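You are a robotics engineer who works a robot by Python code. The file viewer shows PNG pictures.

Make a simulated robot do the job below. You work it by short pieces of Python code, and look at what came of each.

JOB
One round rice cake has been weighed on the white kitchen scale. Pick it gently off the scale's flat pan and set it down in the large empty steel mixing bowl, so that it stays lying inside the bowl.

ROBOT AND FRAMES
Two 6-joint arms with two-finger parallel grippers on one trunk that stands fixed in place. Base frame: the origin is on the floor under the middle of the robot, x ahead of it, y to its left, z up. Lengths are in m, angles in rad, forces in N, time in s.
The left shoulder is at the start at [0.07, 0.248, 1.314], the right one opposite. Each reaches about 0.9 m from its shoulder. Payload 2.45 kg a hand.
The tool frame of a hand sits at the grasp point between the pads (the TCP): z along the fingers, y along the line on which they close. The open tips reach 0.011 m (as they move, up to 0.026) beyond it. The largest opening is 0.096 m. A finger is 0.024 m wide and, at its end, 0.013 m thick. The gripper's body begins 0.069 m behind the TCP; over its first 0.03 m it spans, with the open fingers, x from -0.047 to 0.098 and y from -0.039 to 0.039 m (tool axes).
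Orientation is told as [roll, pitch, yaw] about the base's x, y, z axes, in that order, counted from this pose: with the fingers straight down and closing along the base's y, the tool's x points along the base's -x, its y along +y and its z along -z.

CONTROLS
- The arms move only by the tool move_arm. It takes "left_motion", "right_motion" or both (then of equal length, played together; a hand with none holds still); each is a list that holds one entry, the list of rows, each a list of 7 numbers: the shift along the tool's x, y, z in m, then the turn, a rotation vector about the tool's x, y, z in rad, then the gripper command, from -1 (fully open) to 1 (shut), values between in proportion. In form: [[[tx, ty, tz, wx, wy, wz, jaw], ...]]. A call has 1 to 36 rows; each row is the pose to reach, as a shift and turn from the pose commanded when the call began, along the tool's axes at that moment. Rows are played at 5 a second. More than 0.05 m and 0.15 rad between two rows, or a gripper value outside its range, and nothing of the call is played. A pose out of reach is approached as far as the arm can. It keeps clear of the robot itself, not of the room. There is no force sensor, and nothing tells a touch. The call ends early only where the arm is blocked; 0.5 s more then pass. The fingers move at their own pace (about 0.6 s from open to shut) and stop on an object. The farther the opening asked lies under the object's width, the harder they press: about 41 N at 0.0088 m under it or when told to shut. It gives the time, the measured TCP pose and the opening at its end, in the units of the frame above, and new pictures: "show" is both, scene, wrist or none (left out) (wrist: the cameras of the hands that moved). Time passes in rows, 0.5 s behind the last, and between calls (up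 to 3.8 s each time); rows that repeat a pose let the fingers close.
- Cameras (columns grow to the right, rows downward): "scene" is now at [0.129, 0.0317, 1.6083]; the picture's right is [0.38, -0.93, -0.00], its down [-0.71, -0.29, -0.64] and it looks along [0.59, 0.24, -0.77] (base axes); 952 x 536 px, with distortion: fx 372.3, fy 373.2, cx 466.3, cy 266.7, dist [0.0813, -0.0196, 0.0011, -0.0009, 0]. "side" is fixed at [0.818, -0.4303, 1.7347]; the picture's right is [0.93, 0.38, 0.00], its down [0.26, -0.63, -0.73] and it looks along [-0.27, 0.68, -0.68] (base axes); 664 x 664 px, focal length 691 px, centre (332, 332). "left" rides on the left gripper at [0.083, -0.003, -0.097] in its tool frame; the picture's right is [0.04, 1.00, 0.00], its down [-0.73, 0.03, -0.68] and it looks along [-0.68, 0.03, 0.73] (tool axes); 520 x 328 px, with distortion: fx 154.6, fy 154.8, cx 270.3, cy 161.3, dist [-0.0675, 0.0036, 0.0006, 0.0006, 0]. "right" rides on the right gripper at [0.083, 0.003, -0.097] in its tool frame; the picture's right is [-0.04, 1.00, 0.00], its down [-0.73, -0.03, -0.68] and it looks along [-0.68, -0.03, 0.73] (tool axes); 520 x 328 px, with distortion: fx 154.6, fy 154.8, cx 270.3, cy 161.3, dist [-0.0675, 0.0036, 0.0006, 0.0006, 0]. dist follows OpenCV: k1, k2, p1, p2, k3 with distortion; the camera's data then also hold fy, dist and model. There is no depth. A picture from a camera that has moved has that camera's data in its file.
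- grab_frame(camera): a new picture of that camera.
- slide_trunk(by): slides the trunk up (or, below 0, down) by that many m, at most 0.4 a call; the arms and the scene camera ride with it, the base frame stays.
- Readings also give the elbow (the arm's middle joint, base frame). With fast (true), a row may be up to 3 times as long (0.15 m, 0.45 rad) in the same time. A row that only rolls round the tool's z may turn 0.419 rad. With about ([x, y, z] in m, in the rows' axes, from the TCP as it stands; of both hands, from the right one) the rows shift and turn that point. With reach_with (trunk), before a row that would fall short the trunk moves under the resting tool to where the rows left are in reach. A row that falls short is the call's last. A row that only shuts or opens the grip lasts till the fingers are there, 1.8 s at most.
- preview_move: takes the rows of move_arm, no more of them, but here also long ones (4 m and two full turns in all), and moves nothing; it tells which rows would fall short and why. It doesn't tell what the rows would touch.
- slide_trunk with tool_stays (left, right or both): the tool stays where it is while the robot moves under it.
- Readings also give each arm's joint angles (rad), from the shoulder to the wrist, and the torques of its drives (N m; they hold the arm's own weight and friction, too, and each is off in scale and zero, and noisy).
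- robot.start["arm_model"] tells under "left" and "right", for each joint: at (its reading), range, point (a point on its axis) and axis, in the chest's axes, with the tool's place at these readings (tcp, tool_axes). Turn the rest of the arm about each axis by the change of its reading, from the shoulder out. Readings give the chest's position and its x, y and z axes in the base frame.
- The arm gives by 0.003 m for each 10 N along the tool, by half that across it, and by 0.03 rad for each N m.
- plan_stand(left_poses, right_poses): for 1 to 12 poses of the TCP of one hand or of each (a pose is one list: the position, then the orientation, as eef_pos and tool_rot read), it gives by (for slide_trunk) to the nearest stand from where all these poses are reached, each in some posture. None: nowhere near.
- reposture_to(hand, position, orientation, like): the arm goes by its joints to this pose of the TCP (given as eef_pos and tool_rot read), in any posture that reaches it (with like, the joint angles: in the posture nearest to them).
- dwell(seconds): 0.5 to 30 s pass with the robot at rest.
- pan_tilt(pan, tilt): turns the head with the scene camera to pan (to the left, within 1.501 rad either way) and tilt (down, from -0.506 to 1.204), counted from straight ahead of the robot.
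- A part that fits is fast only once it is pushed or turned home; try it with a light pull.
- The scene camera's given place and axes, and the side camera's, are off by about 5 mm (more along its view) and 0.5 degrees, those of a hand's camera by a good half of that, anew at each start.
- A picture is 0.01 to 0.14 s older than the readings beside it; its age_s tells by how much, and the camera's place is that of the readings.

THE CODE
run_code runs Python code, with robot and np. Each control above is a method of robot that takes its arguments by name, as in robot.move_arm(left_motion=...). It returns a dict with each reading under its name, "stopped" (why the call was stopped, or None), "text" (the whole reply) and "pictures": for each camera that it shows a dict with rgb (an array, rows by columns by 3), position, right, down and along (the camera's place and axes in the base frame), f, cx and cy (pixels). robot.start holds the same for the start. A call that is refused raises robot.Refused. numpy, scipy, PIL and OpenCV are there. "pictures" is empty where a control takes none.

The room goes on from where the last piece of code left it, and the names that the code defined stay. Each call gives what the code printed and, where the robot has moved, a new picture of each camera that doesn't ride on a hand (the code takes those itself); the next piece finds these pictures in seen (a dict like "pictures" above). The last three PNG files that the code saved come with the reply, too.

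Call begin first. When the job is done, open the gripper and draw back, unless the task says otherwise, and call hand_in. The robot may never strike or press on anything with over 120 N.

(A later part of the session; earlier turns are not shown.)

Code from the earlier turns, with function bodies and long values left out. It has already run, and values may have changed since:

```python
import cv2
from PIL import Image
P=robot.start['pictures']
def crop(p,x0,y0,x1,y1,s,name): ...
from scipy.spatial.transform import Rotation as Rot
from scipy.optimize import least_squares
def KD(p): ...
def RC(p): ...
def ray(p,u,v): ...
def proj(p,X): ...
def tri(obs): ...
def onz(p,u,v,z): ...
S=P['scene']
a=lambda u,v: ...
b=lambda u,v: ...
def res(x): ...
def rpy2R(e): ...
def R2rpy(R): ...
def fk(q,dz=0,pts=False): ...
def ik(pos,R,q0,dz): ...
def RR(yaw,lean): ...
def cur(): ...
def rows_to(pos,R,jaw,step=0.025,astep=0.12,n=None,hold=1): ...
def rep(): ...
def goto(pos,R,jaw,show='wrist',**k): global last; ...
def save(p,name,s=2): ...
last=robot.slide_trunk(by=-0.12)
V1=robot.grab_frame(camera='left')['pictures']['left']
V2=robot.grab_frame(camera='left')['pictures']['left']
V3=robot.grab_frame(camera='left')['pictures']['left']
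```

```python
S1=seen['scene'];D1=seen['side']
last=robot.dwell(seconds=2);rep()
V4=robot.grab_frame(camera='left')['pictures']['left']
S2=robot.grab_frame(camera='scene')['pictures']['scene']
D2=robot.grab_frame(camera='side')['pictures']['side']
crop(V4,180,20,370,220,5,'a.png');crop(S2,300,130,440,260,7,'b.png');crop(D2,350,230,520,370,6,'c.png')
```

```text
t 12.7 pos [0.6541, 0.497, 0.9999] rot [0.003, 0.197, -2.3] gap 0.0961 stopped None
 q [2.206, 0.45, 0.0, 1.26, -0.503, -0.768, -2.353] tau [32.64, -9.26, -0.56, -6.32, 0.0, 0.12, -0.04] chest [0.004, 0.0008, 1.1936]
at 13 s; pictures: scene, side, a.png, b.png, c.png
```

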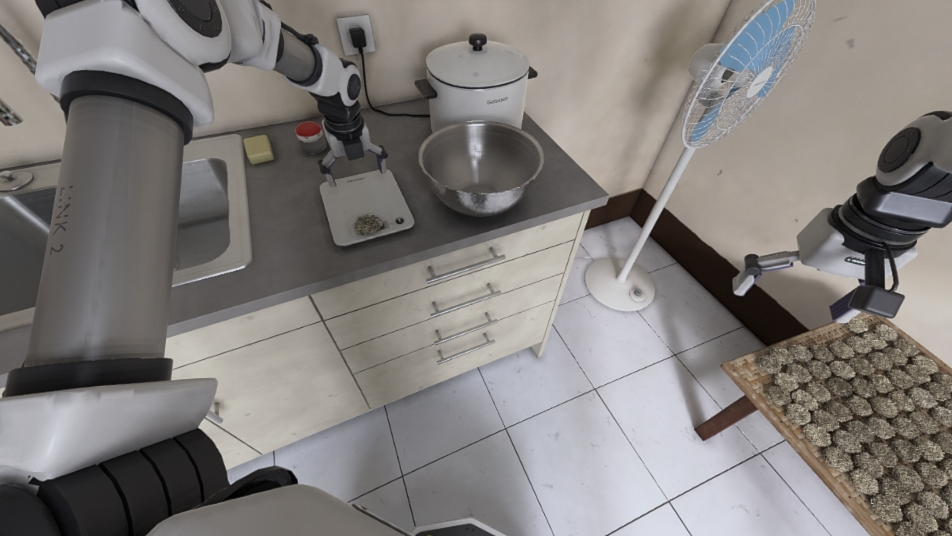

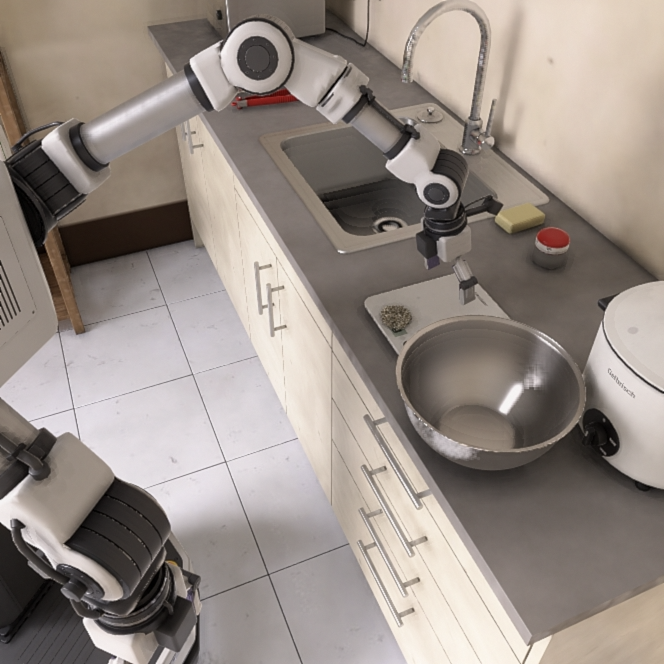

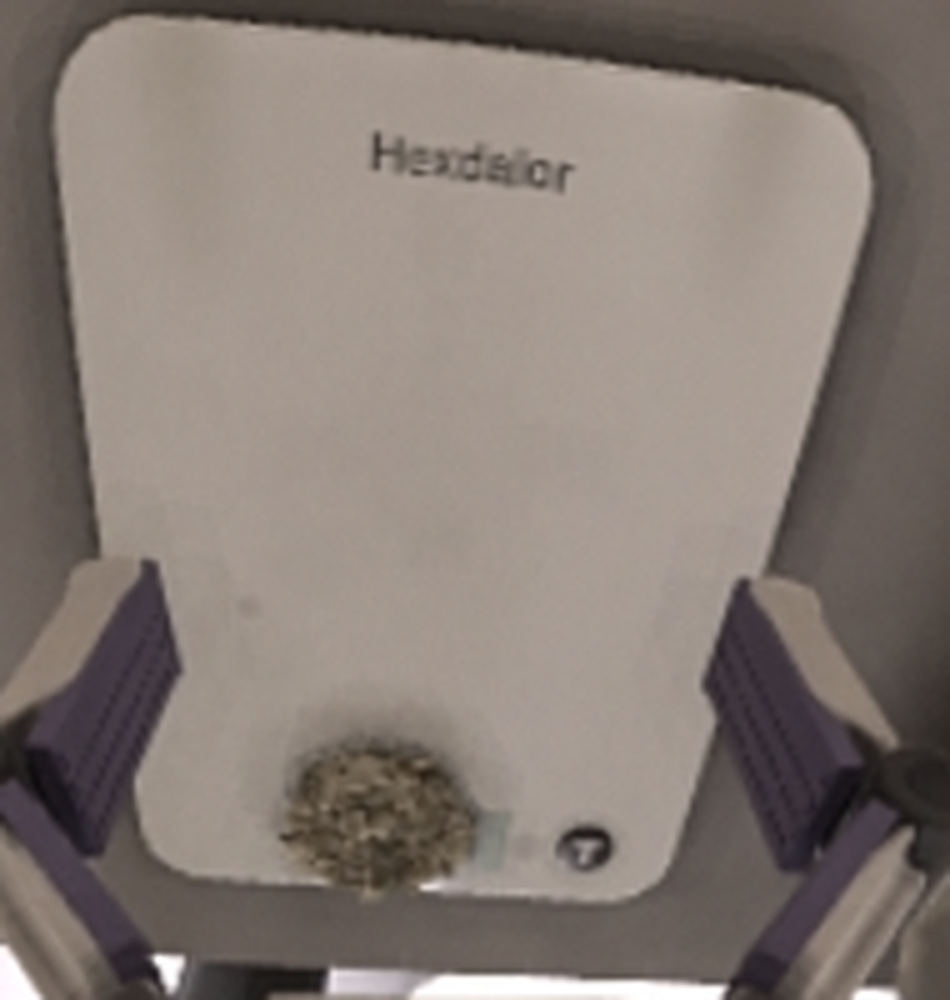

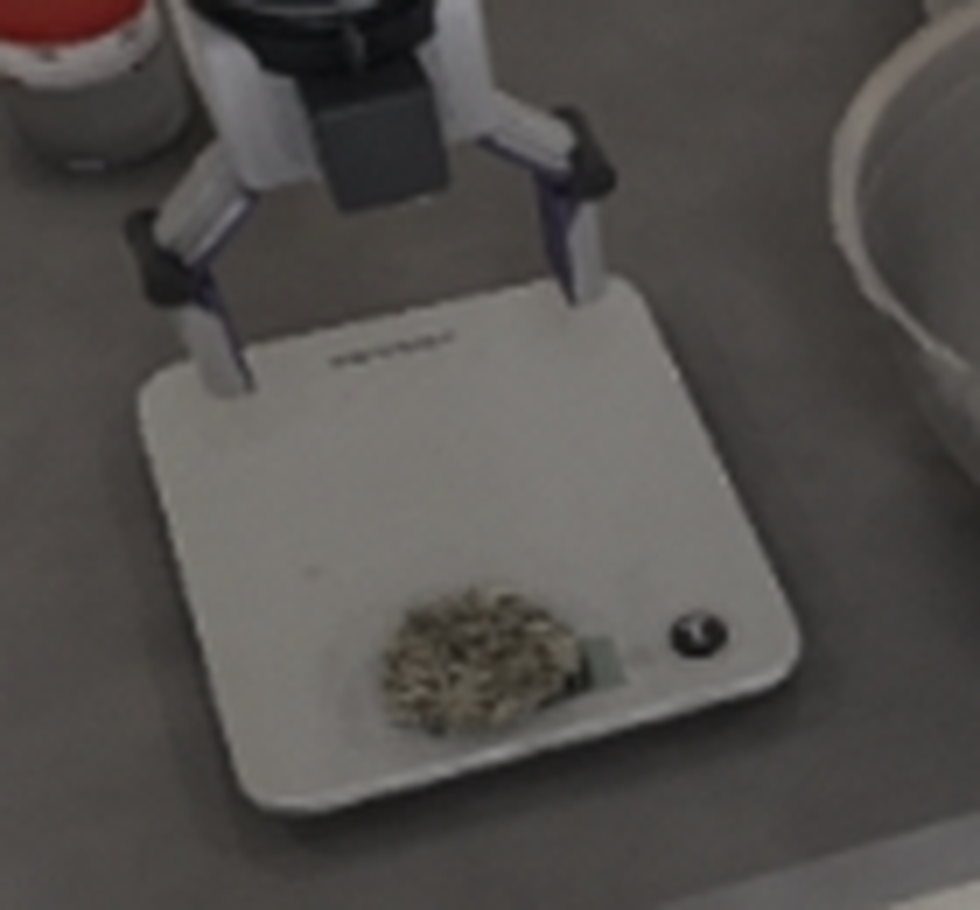

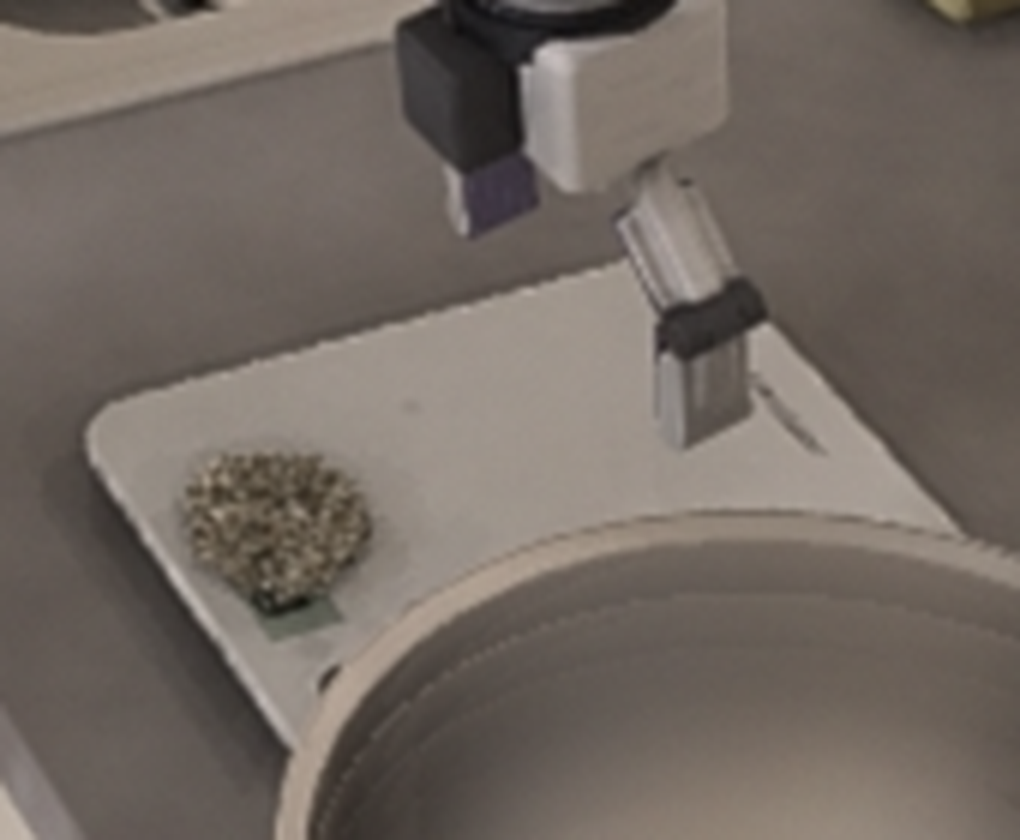

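```python
last=robot.dwell(seconds=2)
V5=robot.grab_frame(camera='left')['pictures']['left']
def cp(p,x0,y0,s): return lambda u,v:(p,x0+u/s-.5,y0+v/s-.5)
v1=cp(V1,210,0,6);v2=cp(V2,190,0,6);v3=cp(V3,180,0,5);v4=cp(V4,180,20,5);s2=cp(S2,300,130,7);d2=cp(D2,350,230,6)
print('button',tri([v1(504,800),v2(621,1038),v4(583,848)]),tri([v1(504,800),v2(621,1038),v4(583,848),s2(698,634)]))
print('spot',tri([v1(216,546),v2(266,766),v4(249,606)]),tri([v1(216,546),v2(266,766),v4(249,606),s2(313,572),d2(411,405)]))
print('H',tri([v1(328,150),v2(399,294),v4(376,152)]),tri([v1(328,150),v2(399,294),v4(376,152),s2(330,362),d2(755,378)]))
print('cake old',tri([v1(384,443),v2(468,650)]),tri([v1(384,443),v2(468,650),a(268,415),b(390,224)]))
print('cake new',tri([v4(378,818),s2(483,664),d2(277,524)]),tri([s2(483,664),d2(277,524)]))
for z in [.935,.94,.945]:
    print(z,'w',np.linalg.norm(onz(*v2(342,660),z)-onz(*v2(595,670),z)),np.linalg.norm(onz(*v2(470,522),z)-onz(*v2(470,776),z)),np.linalg.norm(onz(*v4(284,820),z)-onz(*v4(474,820),z)),onz(*v4(378,818),z))
g=lambda p:cv2.cvtColor(p['rgb'],cv2.COLOR_RGB2GRAY).astype(np.float32)
m=cv2.matchTemplate(g(V5)[150:220,220:300],g(V4)[170:196,240:272],cv2.TM_CCOEFF_NORMED);print(cv2.minMaxLoc(m))
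```

```text
button (array([0.6216, 0.3928, 0.9269]), [0.0005, 0.0005, 0.0004]) (array([0.6234, 0.3942, 0.9305]), [0.0017, 0.0009, 0.0014, 0.0034])
spot (array([0.6013, 0.5166, 0.9252]), [0.0005, 0.0008, 0.0008]) (array([0.6033, 0.5167, 0.9303]), [0.0011, 0.0007, 0.0013, 0.0018, 0.0016])
H (array([0.6934, 0.5702, 0.9187]), [0.0013, 0.0007, 0.0013]) (array([0.6938, 0.5685, 0.9309]), [0.0024, 0.0011, 0.0007, 0.0024, 0.0027])
cake old (array([0.6588, 0.5064, 0.9318]), [0.0001, 0.0001]) (array([0.6597, 0.5058, 0.9365]), [0.0011, 0.0014, 0.0027, 0.0015])
cake new (array([0.5849, 0.4452, 0.9335]), [0.0019, 0.0025, 0.0018]) (array([0.5842, 0.4413, 0.9371]), [0.0004, 0.0004])
0.935 w 0.057552525533793114 0.05638039899098941 0.05559873866360126 [0.5861 0.4482 0.935 ]
0.94 w 0.05621284849622812 0.05506800609082664 0.05401653209946928 [0.5891 0.451  0.94  ]
0.945 w 0.054873171458663154 0.053755613190663916 0.05243432553533706 [0.5922 0.4538 0.945 ]
(-0.2962705194950104, 0.991740882396698, (48, 0), (20, 20))
at 15 s; pictures: scene, side
```

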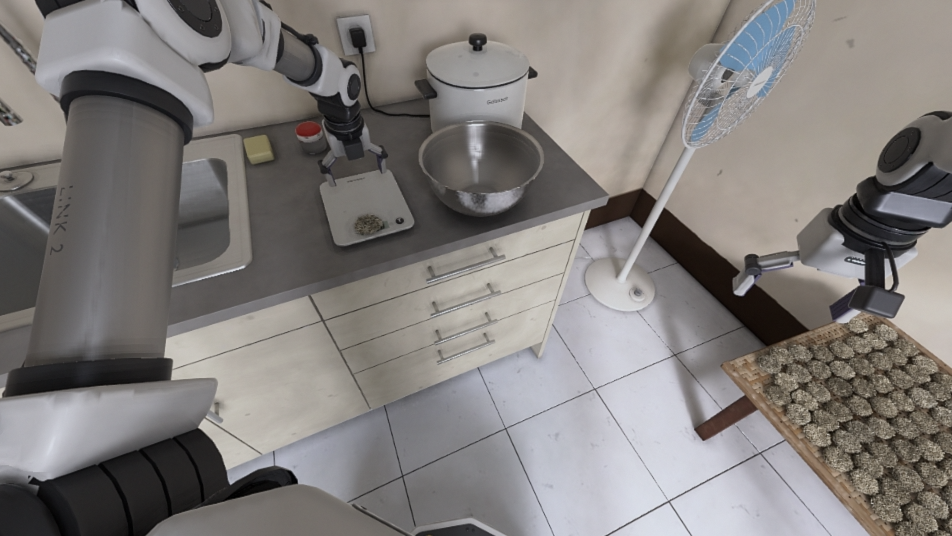

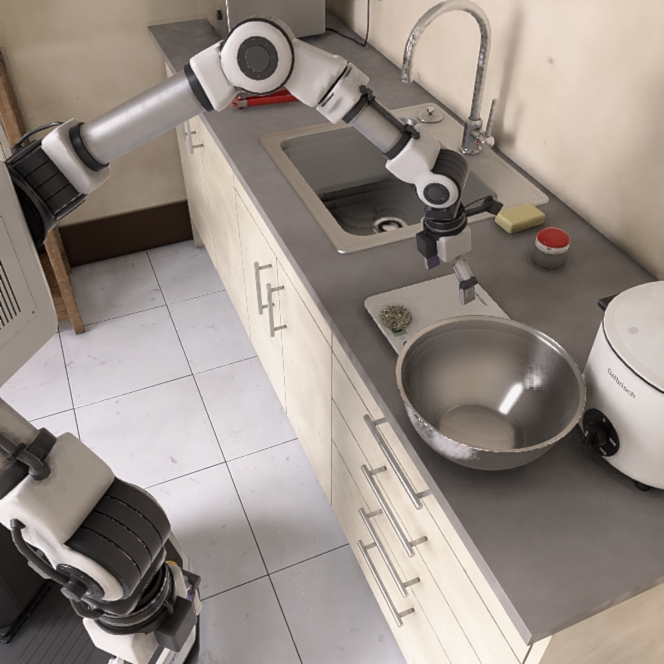

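```python
Rg=RR(-2.3,0.2)
J=lambda gap:float(1-gap/0.048)
goto([0.583,0.442,1.005],Rg,-1,step=0.012)
W={}
W[96]=(robot.grab_frame(camera='left')['pictures']['left'],cur())
for gp in [54,74]:
    last=robot.move_arm(left_motion=[[[0,0,0,0,0,0,J(gp/1000)]]*3]);rep()
    W[gp]=(robot.grab_frame(camera='left')['pictures']['left'],cur())
    if gp==54: D54=robot.grab_frame(camera='side')['pictures']['side'];S54=robot.grab_frame(camera='scene')['pictures']['scene']
for gp,n in [(96,'a'),(54,'b'),(74,'c')]: crop(W[gp][0],185,80,355,200,6,n+'.png')
```

```text
t 17.0 pos [0.5813, 0.4407, 1.0047] rot [-0.003, 0.204, -2.303] gap 0.0961 stopped None
 q [2.405, 0.445, 0.0, 1.684, -0.78, -0.623, -2.005] tau [28.43, -9.3, -1.17, -5.13, 0.08, -0.12, -0.03] chest [0.0039, 0.0008, 1.1936]
t 17.9 pos [0.5812, 0.441, 1.005] rot [-0.003, 0.202, -2.303] gap 0.0538 stopped None
 q [2.405, 0.445, 0.0, 1.681, -0.775, -0.627, -2.012] tau [28.99, -10.68, -0.89, -5.05, -0.07, 0.05, 0.01] chest [0.0036, 0.0006, 1.1936]
t 18.9 pos [0.5817, 0.4395, 1.0057] rot [-0.003, 0.2, -2.302] gap 0.0738 stopped None
 q [2.403, 0.443, 0.0, 1.682, -0.771, -0.627, -2.014] tau [28.71, -9.53, -0.82, -5.18, -0.09, -0.04, -0.01] chest [0.0037, 0.0006, 1.1936]
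at 19 s; pictures: scene, side, a.png, b.png, c.png
```

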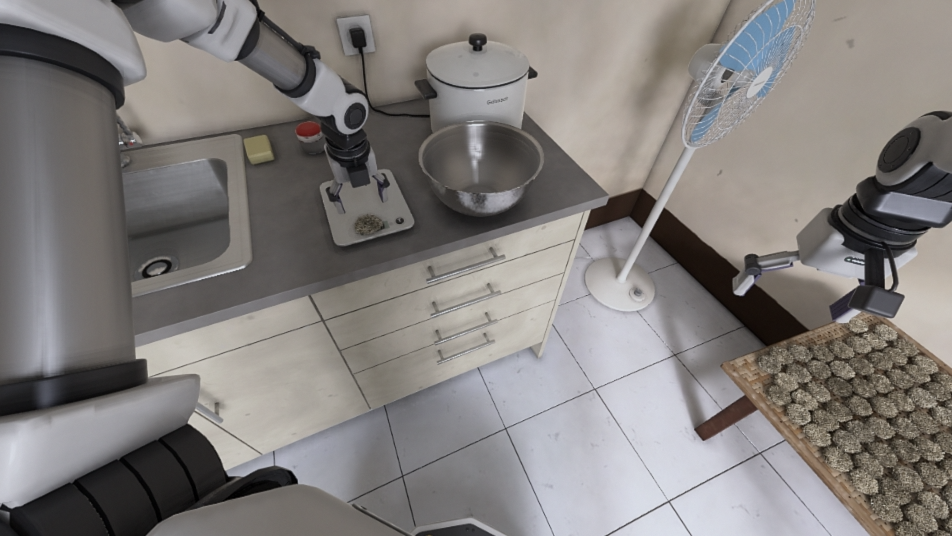

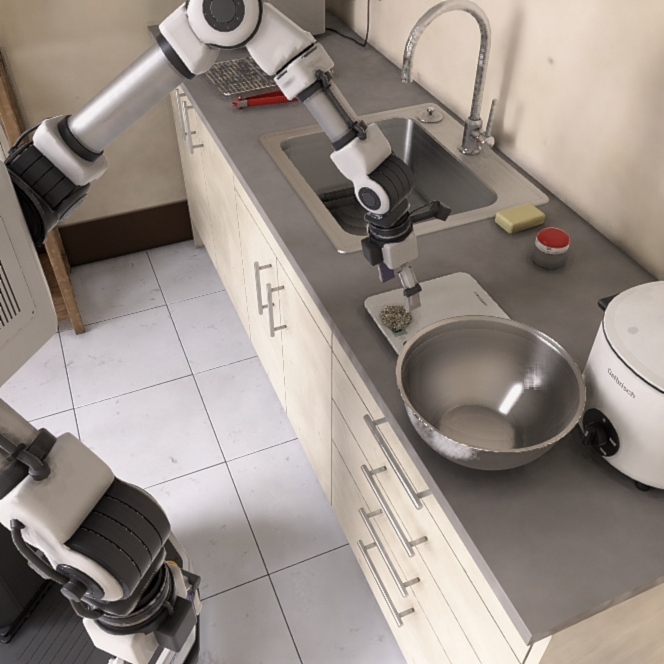

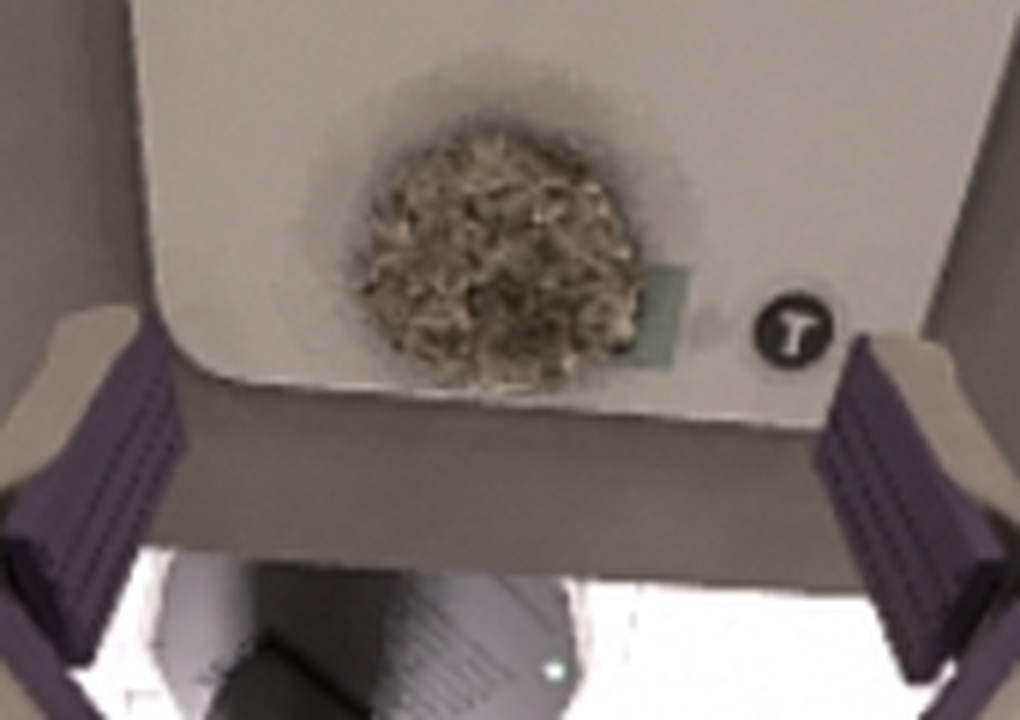

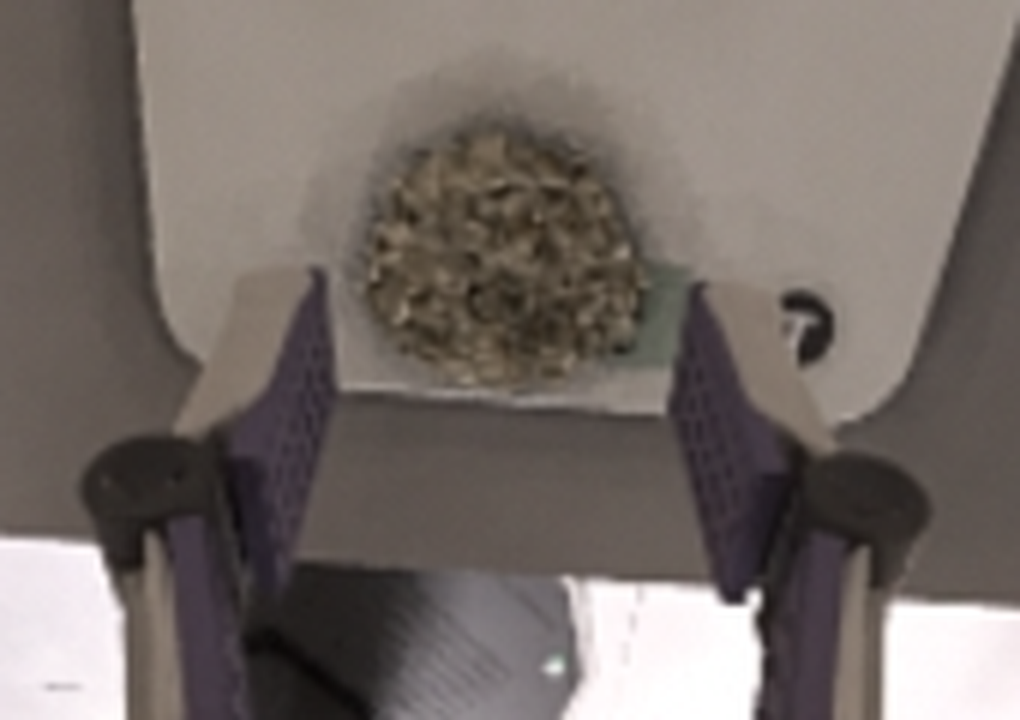

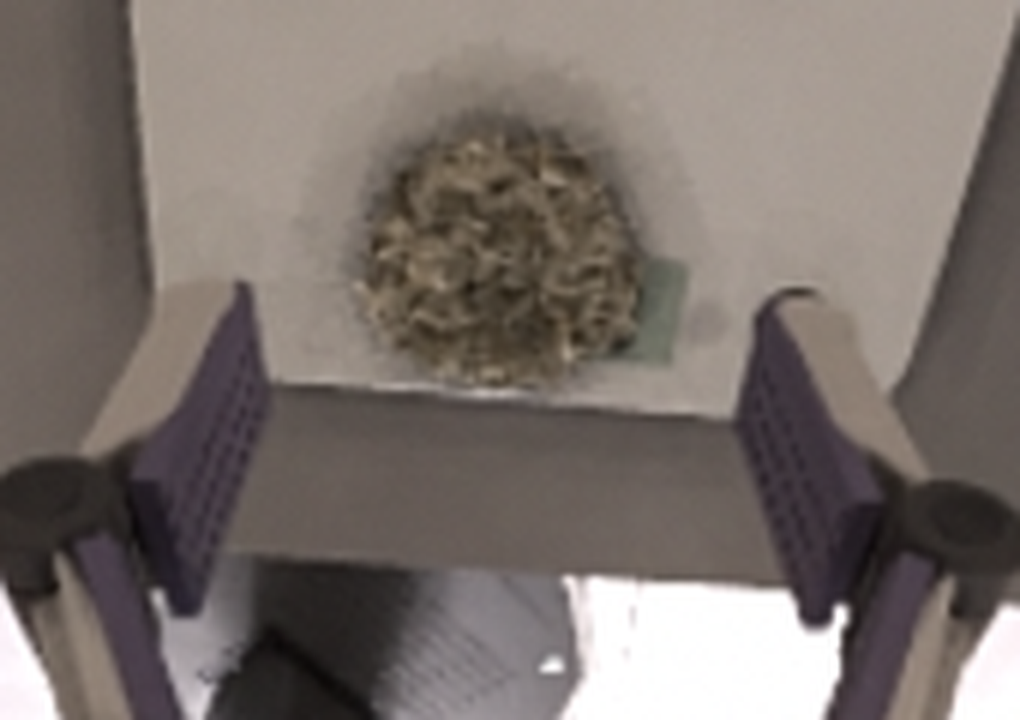

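```python
def intool(gp,u,v,x):
    p,(tp,Rt)=W[gp];o,d=ray(*cp(p,185,80,6)(u,v));o=Rt.T@(o-tp);d=Rt.T@d
    return o+d*(x-o[0])/d[0]
for gp,pts in {96:[(160,310),(187,443),(857,338),(813,462)],74:[(249,283),(272,400),(764,305),(737,420)],54:[(324,268),(338,385),(694,284),(668,397)]}.items():
    print(gp,[intool(gp,*q,x) for q,x in zip(pts,[.011,-.011,.011,-.011])])
w=cp(W[96][0],185,80,6);w7=cp(W[74][0],185,80,6)
print('button',tri([w(794,331),v4(583,848)]),tri([w(794,331),v4(583,848),v2(621,1038),v1(504,800)]))
print('disp',tri([w(690,267),v4(512,813)]),tri([w(690,267),v2(540,998),v1(436,762)]))
print('cake',tri([w(502,260),v4(378,818)]),tri([w(502,260),v4(378,818),s2(483,664),d2(277,524)]))
for z in [.933,.937,.941]:
    l=onz(*w(365,280),z);r=onz(*w(640,290),z);t=onz(*w(502,130),z);bb=onz(*w(502,388),z)
    print(z,np.linalg.norm(l-r),np.linalg.norm(t-bb),(l+r)/2,(t+bb)/2)
crop(seen['side'],360,260,450,350,10,'a.png');crop(seen['scene'],325,180,415,250,10,'b.png')
```

```text
96 [array([ 0.011 , -0.0512,  0.0174]), array([-0.011 , -0.0505,  0.0137]), array([0.011 , 0.0508, 0.0164]), array([-0.011 ,  0.0492,  0.0139])]
74 [array([ 0.011 , -0.0414,  0.0268]), array([-0.011 , -0.0407,  0.0264]), array([0.011 , 0.0374, 0.0256]), array([-0.011 ,  0.0375,  0.025 ])]
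54 [array([ 0.011 , -0.0294,  0.0308]), array([-0.011 , -0.029 ,  0.0302]), array([0.011 , 0.0284, 0.03  ]), array([-0.011 ,  0.0276,  0.0298])]
button (array([0.6218, 0.3915, 0.9256]), [0.0004, 0.0004]) (array([0.6217, 0.3927, 0.927 ]), [0.0008, 0.0005, 0.0003, 0.0007])
disp (array([0.6124, 0.4172, 0.9244]), [0.0002, 0.0002]) (array([0.6122, 0.4196, 0.929 ]), [0.0006, 0.0002, 0.0007])
cake (array([0.5834, 0.4456, 0.9306]), [0.0001, 0.0001]) (array([0.5847, 0.4455, 0.9333]), [0.0009, 0.0015, 0.0029, 0.0017])
0.933 0.05667315471008427 0.05379457475520127 [0.5808 0.442  0.933 ] [0.583  0.4449 0.933 ]
0.937 0.05544579889611381 0.05262955960078434 [0.5817 0.443  0.937 ] [0.5838 0.4459 0.937 ]
0.941 0.05421844308214339 0.05146454444636748 [0.5825 0.444  0.941 ] [0.5846 0.4468 0.941 ]
at 19 s; pictures: a.png, b.png
```

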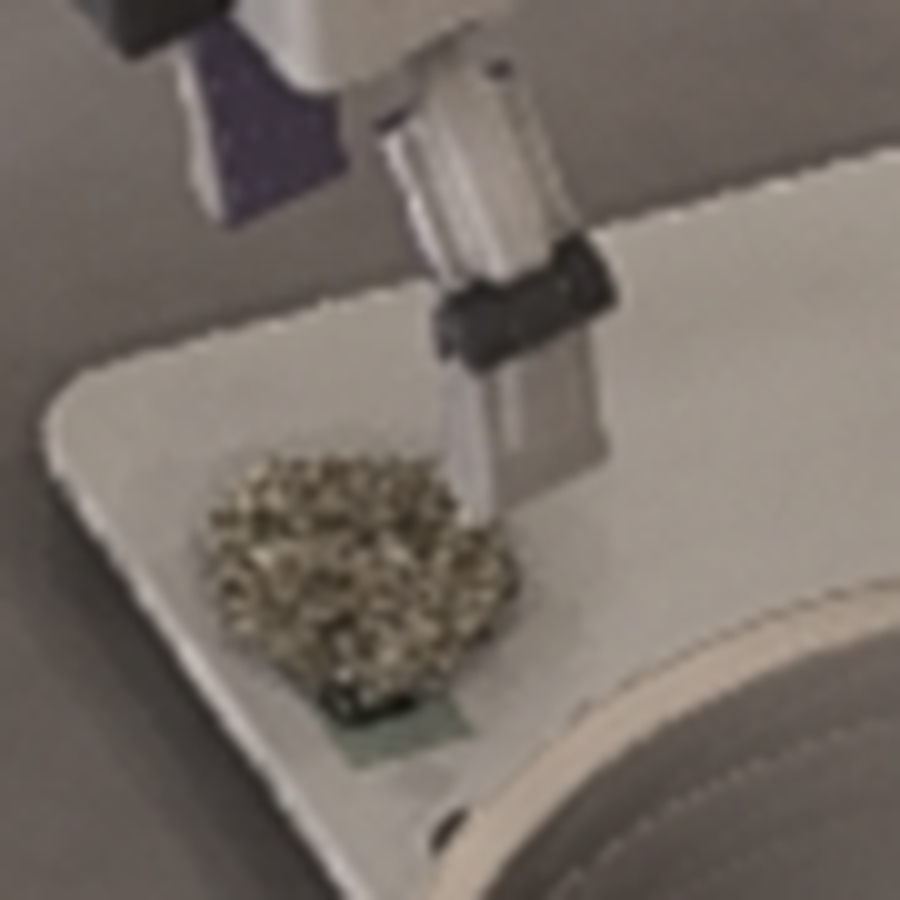

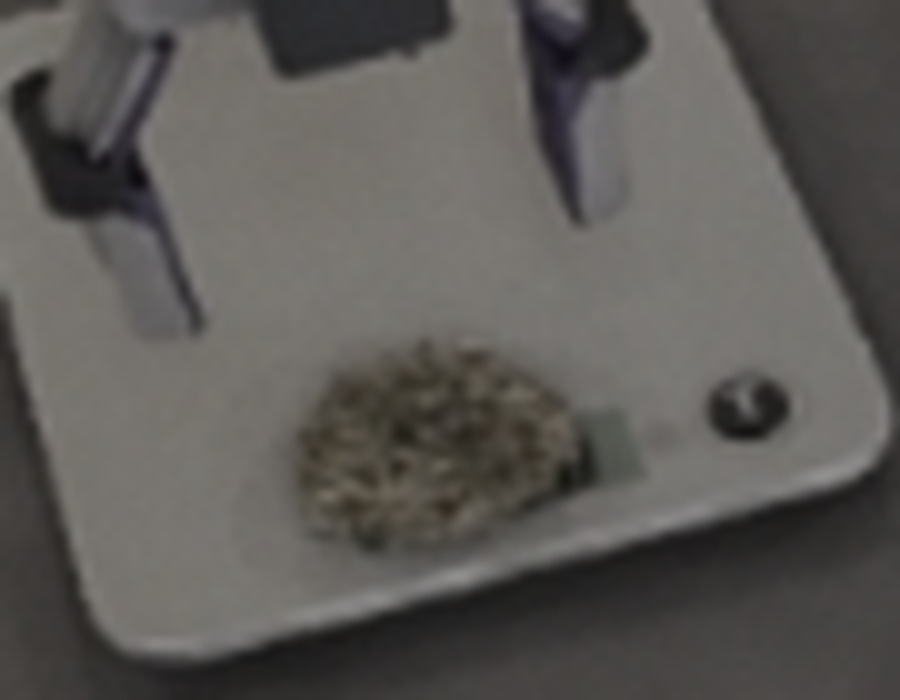

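```python
S3=seen['scene'];D3=seen['side']
s3=cp(S3,325,180,10);d3=cp(D3,360,260,10)
w5=cp(W[54][0],185,80,6)
poseV4=(np.array([0.6541,0.497,0.9999]),rpy2R([0.003,0.197,-2.3]))
pts={'button':[('l',v1(504,800)),('l',v2(621,1038)),('l',v4(583,848)),('l',w(794,331)),('s',s2(698,634)),('s',s3(748,405)),('s',a(434,538))],
'spot':[('l',v1(216,546)),('l',v2(266,766)),('l',v4(249,606)),('s',s2(313,572)),('d',d2(411,405)),('s',a(187,495)),('d',b(274,190))],
'dispTR':[('l',w(690,267)),('l',v4(512,813)),('l',v2(540,998)),('l',v1(436,762)),('s',s3(626,408)),('d',d3(472,733)),('s',a(379,538)),('d',b(230,333))],
'dispBR':[('l',w(670,369)),('l',v2(533,1064)),('l',v1(430,825)),('s',s3(647,479)),('d',d3(360,769)),('d',b(183,347)),('s',a(389,571))],
'dispTL':[('l',v2(334,983)),('l',v1(263,745)),('s',a(253,573)),('d',b(165,251))],
'dispBL':[('l',v2(335,1050)),('l',v1(263,811)),('s',a(266,610)),('d',b(123,262))],
'brand':[('l',v1(407,162)),('l',v2(497,305)),('l',v4(473,165)),('s',s2(392,349)),('d',d2(789,415)),('s',a(234,338)),('d',b(523,196))],
}
tips=[] # cam, obs, pose, gap, sx, sy
for gp,ww,q in [(96,w,[(160,310),(187,443),(857,338),(813,462)]),(74,w7,[(249,283),(272,400),(764,305),(737,420)]),(54,w5,[(324,268),(338,385),(694,284),(668,397)])]:
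    for qq,(sx,sy) in zip(q,[(1,-1),(-1,-1),(1,1),(-1,1)]): tips.append(('l',ww(*qq),W[gp][1],gp,sx,sy))
tips+=[('d',d3(228,230),W[74][1],74,-1,-1),('d',d3(347,165),W[74][1],74,1,-1),('s',s3(203,330),W[74][1],74,-1,-1),('s',s3(580,226),W[74][1],74,-1,1),
('d',d2(470,240),poseV4,96,-1,-1),('d',d2(538,203),poseV4,96,1,-1),('s',s2(254,388),poseV4,96,-1,-1),('s',s2(571,303),poseV4,96,-1,1)]
def corr(p,e):
    q=dict(p);R=RC(p);q['position']=np.array(p['position'])+R.T@e[:3]
    R2=Rot.from_rotvec(e[3:6]).as_matrix()@R;q['right'],q['down'],q['along']=R2;return q
names=list(pts)
def unpack(x): return {'l':x[:6],'s':x[6:12],'d':x[12:18]},x[18],{96:0.011,74:x[19],54:x[20]},x[21],x[22:].reshape(-1,2)
def resb(x):
    E,hw,zt,zp,XY=unpack(x);r=[]
    for n,xy in zip(names,XY):
        for c,(p,u,v) in pts[n]: r+=list((proj(corr(p,E[c]),[*xy,zp])[0]-[u,v])/0.6)
    for c,(p,u,v),(tp,Rt),gp,sx,sy in tips:
        r+=list((proj(corr(p,E[c]),tp+Rt@[sx*hw,sy*gp/2000,zt[gp]])[0]-[u,v])/0.7)
    for c,s in [('l',.6),('s',1),('d',1)]: r+=list(E[c]/(s*np.array([.004,.004,.008,.007,.007,.007])))
    r.append((hw-.011)/.001)
    return np.array(r)
x0=np.r_[np.zeros(18),.011,.021,.025,.93,np.array([tri([o for c,o in pts[n]])[0][:2] for n in names]).ravel()]
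sol=least_squares(resb,x0,x_scale=0.001);E,hw,zt,zp,XY=unpack(sol.x)
print(E,hw,zt,zp,np.sqrt(np.mean(sol.fun**2)),np.sqrt(np.diag(np.linalg.inv(sol.jac.T@sol.jac)))[18:22]);print(dict(zip(names,XY)))
C=lambda c,o:(corr(o[0],E[c]),o[1],o[2])
print('cake',tri([C('l',w(502,260)),C('l',v4(378,818)),C('s',s2(483,664)),C('d',d2(277,524)),C('s',s3(445,448)),C('d',d3(365,577))]))
print('old',tri([C('l',v1(384,443)),C('l',v2(468,650)),C('s',a(268,415)),C('d',b(390,224))]))
for z in [zp+.004,zp+.008,zp+.012]:
    l,r,t,bb=[onz(*C('l',w(*q)),z) for q in [(365,280),(640,290),(502,130),(502,388)]]
    print(z,np.linalg.norm(l-r),np.linalg.norm(t-bb),(l+r)/2,(t+bb)/2)
```

```text
{'l': array([-0.0001,  0.0026,  0.0033, -0.0016, -0.0062, -0.0004]), 's': array([-0.0014,  0.0029,  0.0059,  0.0042, -0.0015, -0.0006]), 'd': array([ 0.    ,  0.0019,  0.0036,  0.0015,  0.0017, -0.0001])} 0.011086446583193962 {96: 0.011, 74: np.float64(0.020359610860156925), 54: np.float64(0.024846147424820726)} 0.9259002401853684 0.6276150447134662 [0.0002 0.0006 0.0007 0.0007]
{'button': array([0.6211, 0.3892]), 'spot': array([0.601 , 0.5131]), 'dispTR': array([0.6113, 0.4149]), 'dispBR': array([0.5951, 0.3988]), 'dispTL': array([0.5691, 0.4567]), 'dispBL': array([0.5536, 0.4403]), 'brand': array([0.7058, 0.5512])}
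cake (array([0.5826, 0.4415, 0.9297]), [0.0009, 0.0009, 0.0009, 0.0011, 0.0018, 0.0003])
old (array([0.6577, 0.5025, 0.9318]), [0.0003, 0.0006, 0.0011, 0.0008])
0.9299002401853684 0.0571310637646242 0.05420091360899322 [0.5791 0.4381 0.9299] [0.5812 0.4411 0.9299]
0.9339002401853684 0.05590431246868923 0.053037080194572206 [0.5799 0.4391 0.9339] [0.582  0.442  0.9339]
0.9379002401853684 0.054677561172754345 0.051873246780151164 [0.5808 0.4402 0.9379] [0.5828 0.443  0.9379]
at 19 s; pictures: none, as the robot has not moved
```

```python
Rg=RR(-2.3,0.13)
ck=np.array([0.5812,0.4405])
G=np.r_[ck-0.021*Rg[:2,2],0.9533];print(G)
goto(G+[0,0,0.013],Rg,J(.074),step=0.006,hold=2)
def look():
    global VL,SL,DL
    VL=robot.grab_frame(camera='left')['pictures']['left'];SL=robot.grab_frame(camera='scene')['pictures']['scene'];DL=robot.grab_frame(camera='side')['pictures']['side']
    crop(VL,200,95,340,200,7,'a.png');crop(DL,360,260,450,350,10,'b.png');crop(SL,325,180,415,250,10,'c.png')
look()
```

```text
[0.5794 0.4385 0.9533]
t 20.8 pos [0.5815, 0.4407, 0.9662] rot [-0.002, 0.134, -2.297] gap 0.0738 stopped None
 q [2.307, 0.454, 0.0, 1.632, -0.675, -0.604, -2.1] tau [29.98, -8.67, -0.67, -4.63, -0.1, 0.07, 0.07] chest [0.0038, 0.0007, 1.1936]
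at 21 s; pictures: scene, side, a.png, b.png, c.png
```

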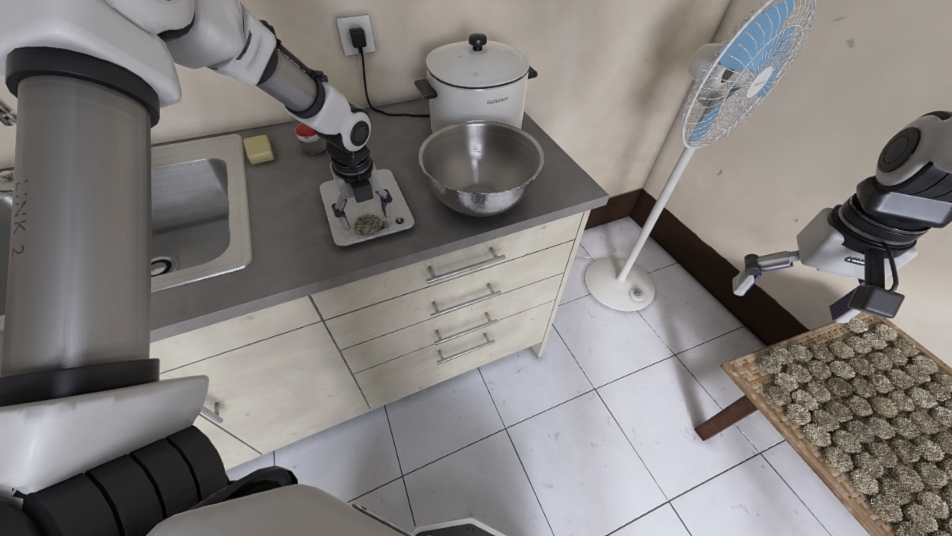

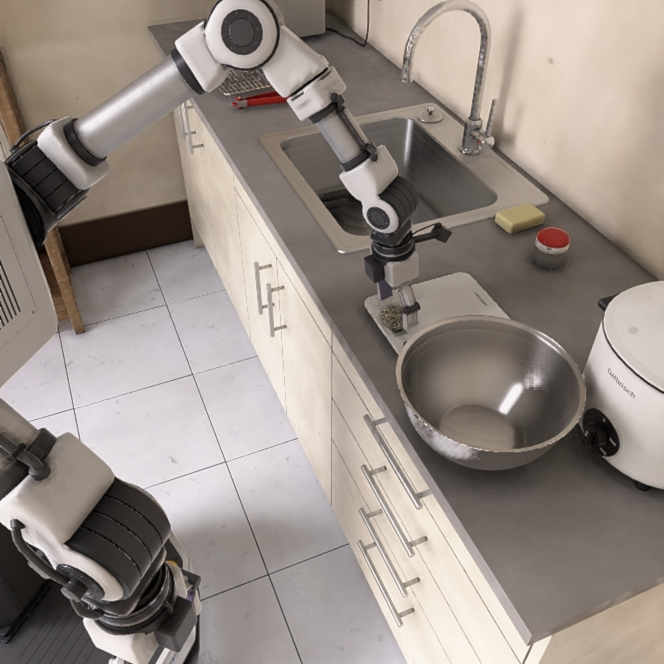

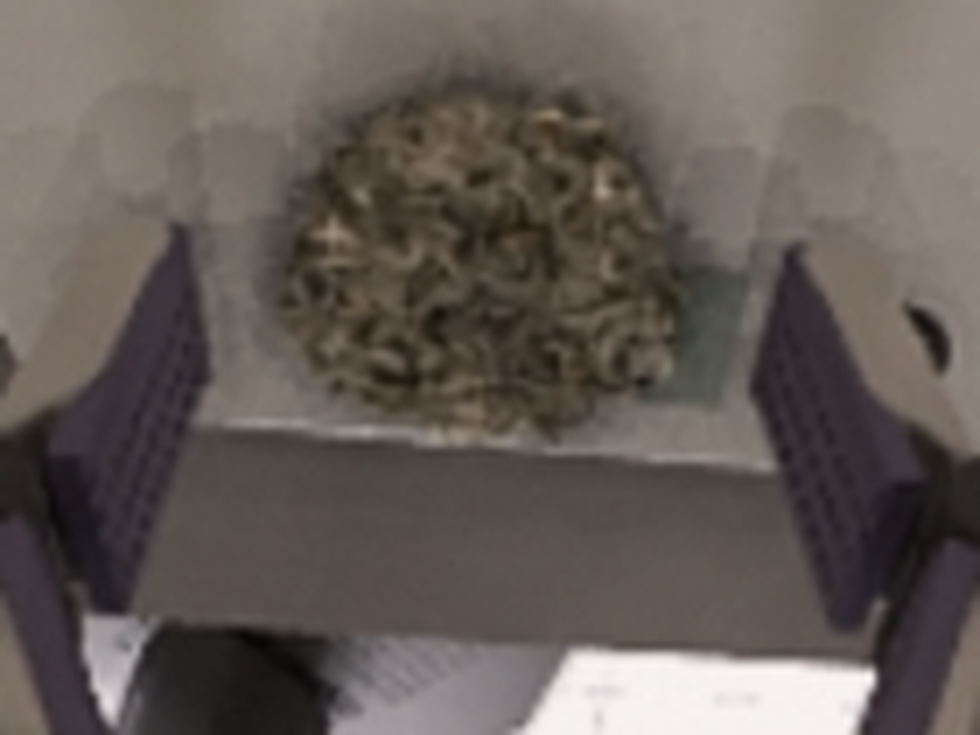

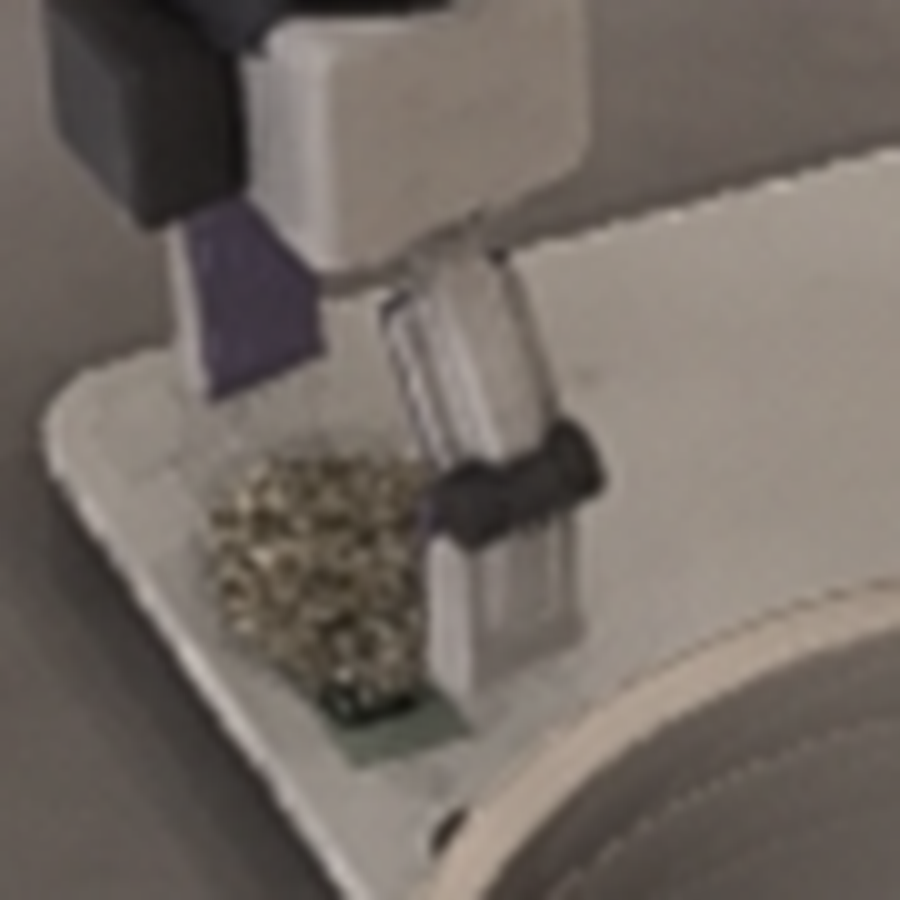

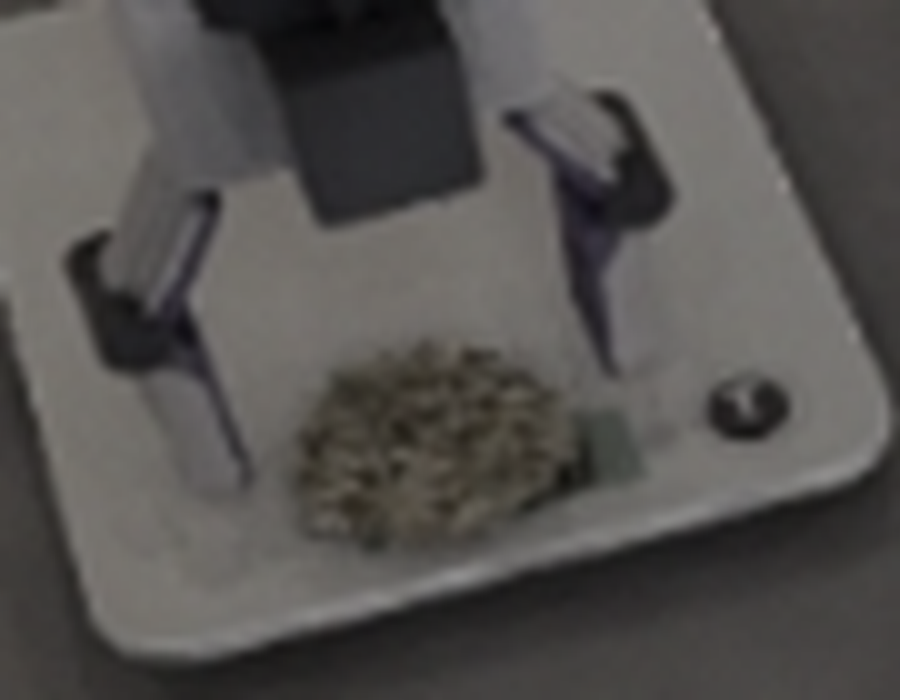

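```python
vl=cp(VL,200,95,7)
for z in [zp+.004,zp+.008]:
    l,r,t,bb=[onz(*C('l',vl(*q)),z) for q in [(282,300),(680,310),(480,92),(480,438)]]
    print(z,np.linalg.norm(l-r),np.linalg.norm(t-bb),(l+r)/2,(t+bb)/2)
print(tri([C('l',vl(747,269)),C('d',d3(472,733)),C('s',s3(626,408))]))
goto(G+[0,0,0.0005],Rg,J(.074),step=0.003,hold=2)
last=robot.move_arm(left_motion=[[[0,0,0,0,0,0,J(g_)] for g_ in (.070,.066,.062,.062)]]);rep()
look()
```

```text
0.9299002401853684 0.05773678017509138 0.05357828692921502 [0.5782 0.4374 0.9299] [0.5804 0.4404 0.9299]
0.9339002401853684 0.056106473328656314 0.05206540298009163 [0.5795 0.4389 0.9339] [0.5816 0.4419 0.9339]
(array([0.6112, 0.4147, 0.9256]), [0.001, 0.0006, 0.0013])
t 22.3 pos [0.5799, 0.4389, 0.9542] rot [0.005, 0.128, -2.295] gap 0.0738 stopped None
 q [2.286, 0.457, 0.0, 1.639, -0.679, -0.572, -2.094] tau [30.21, -8.84, -0.61, -4.28, -0.03, 0.0, 0.03] chest [0.0038, 0.0006, 1.1936]
t 23.3 pos [0.5791, 0.4385, 0.9543] rot [0.004, 0.126, -2.295] gap 0.0618 stopped None
 q [2.286, 0.459, 0.0, 1.639, -0.675, -0.574, -2.098] tau [29.95, -9.06, -0.77, -4.64, 0.07, 0.0, -0.01] chest [0.0037, 0.0006, 1.1936]
at 23 s; pictures: scene, side, a.png, b.png, c.png
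```

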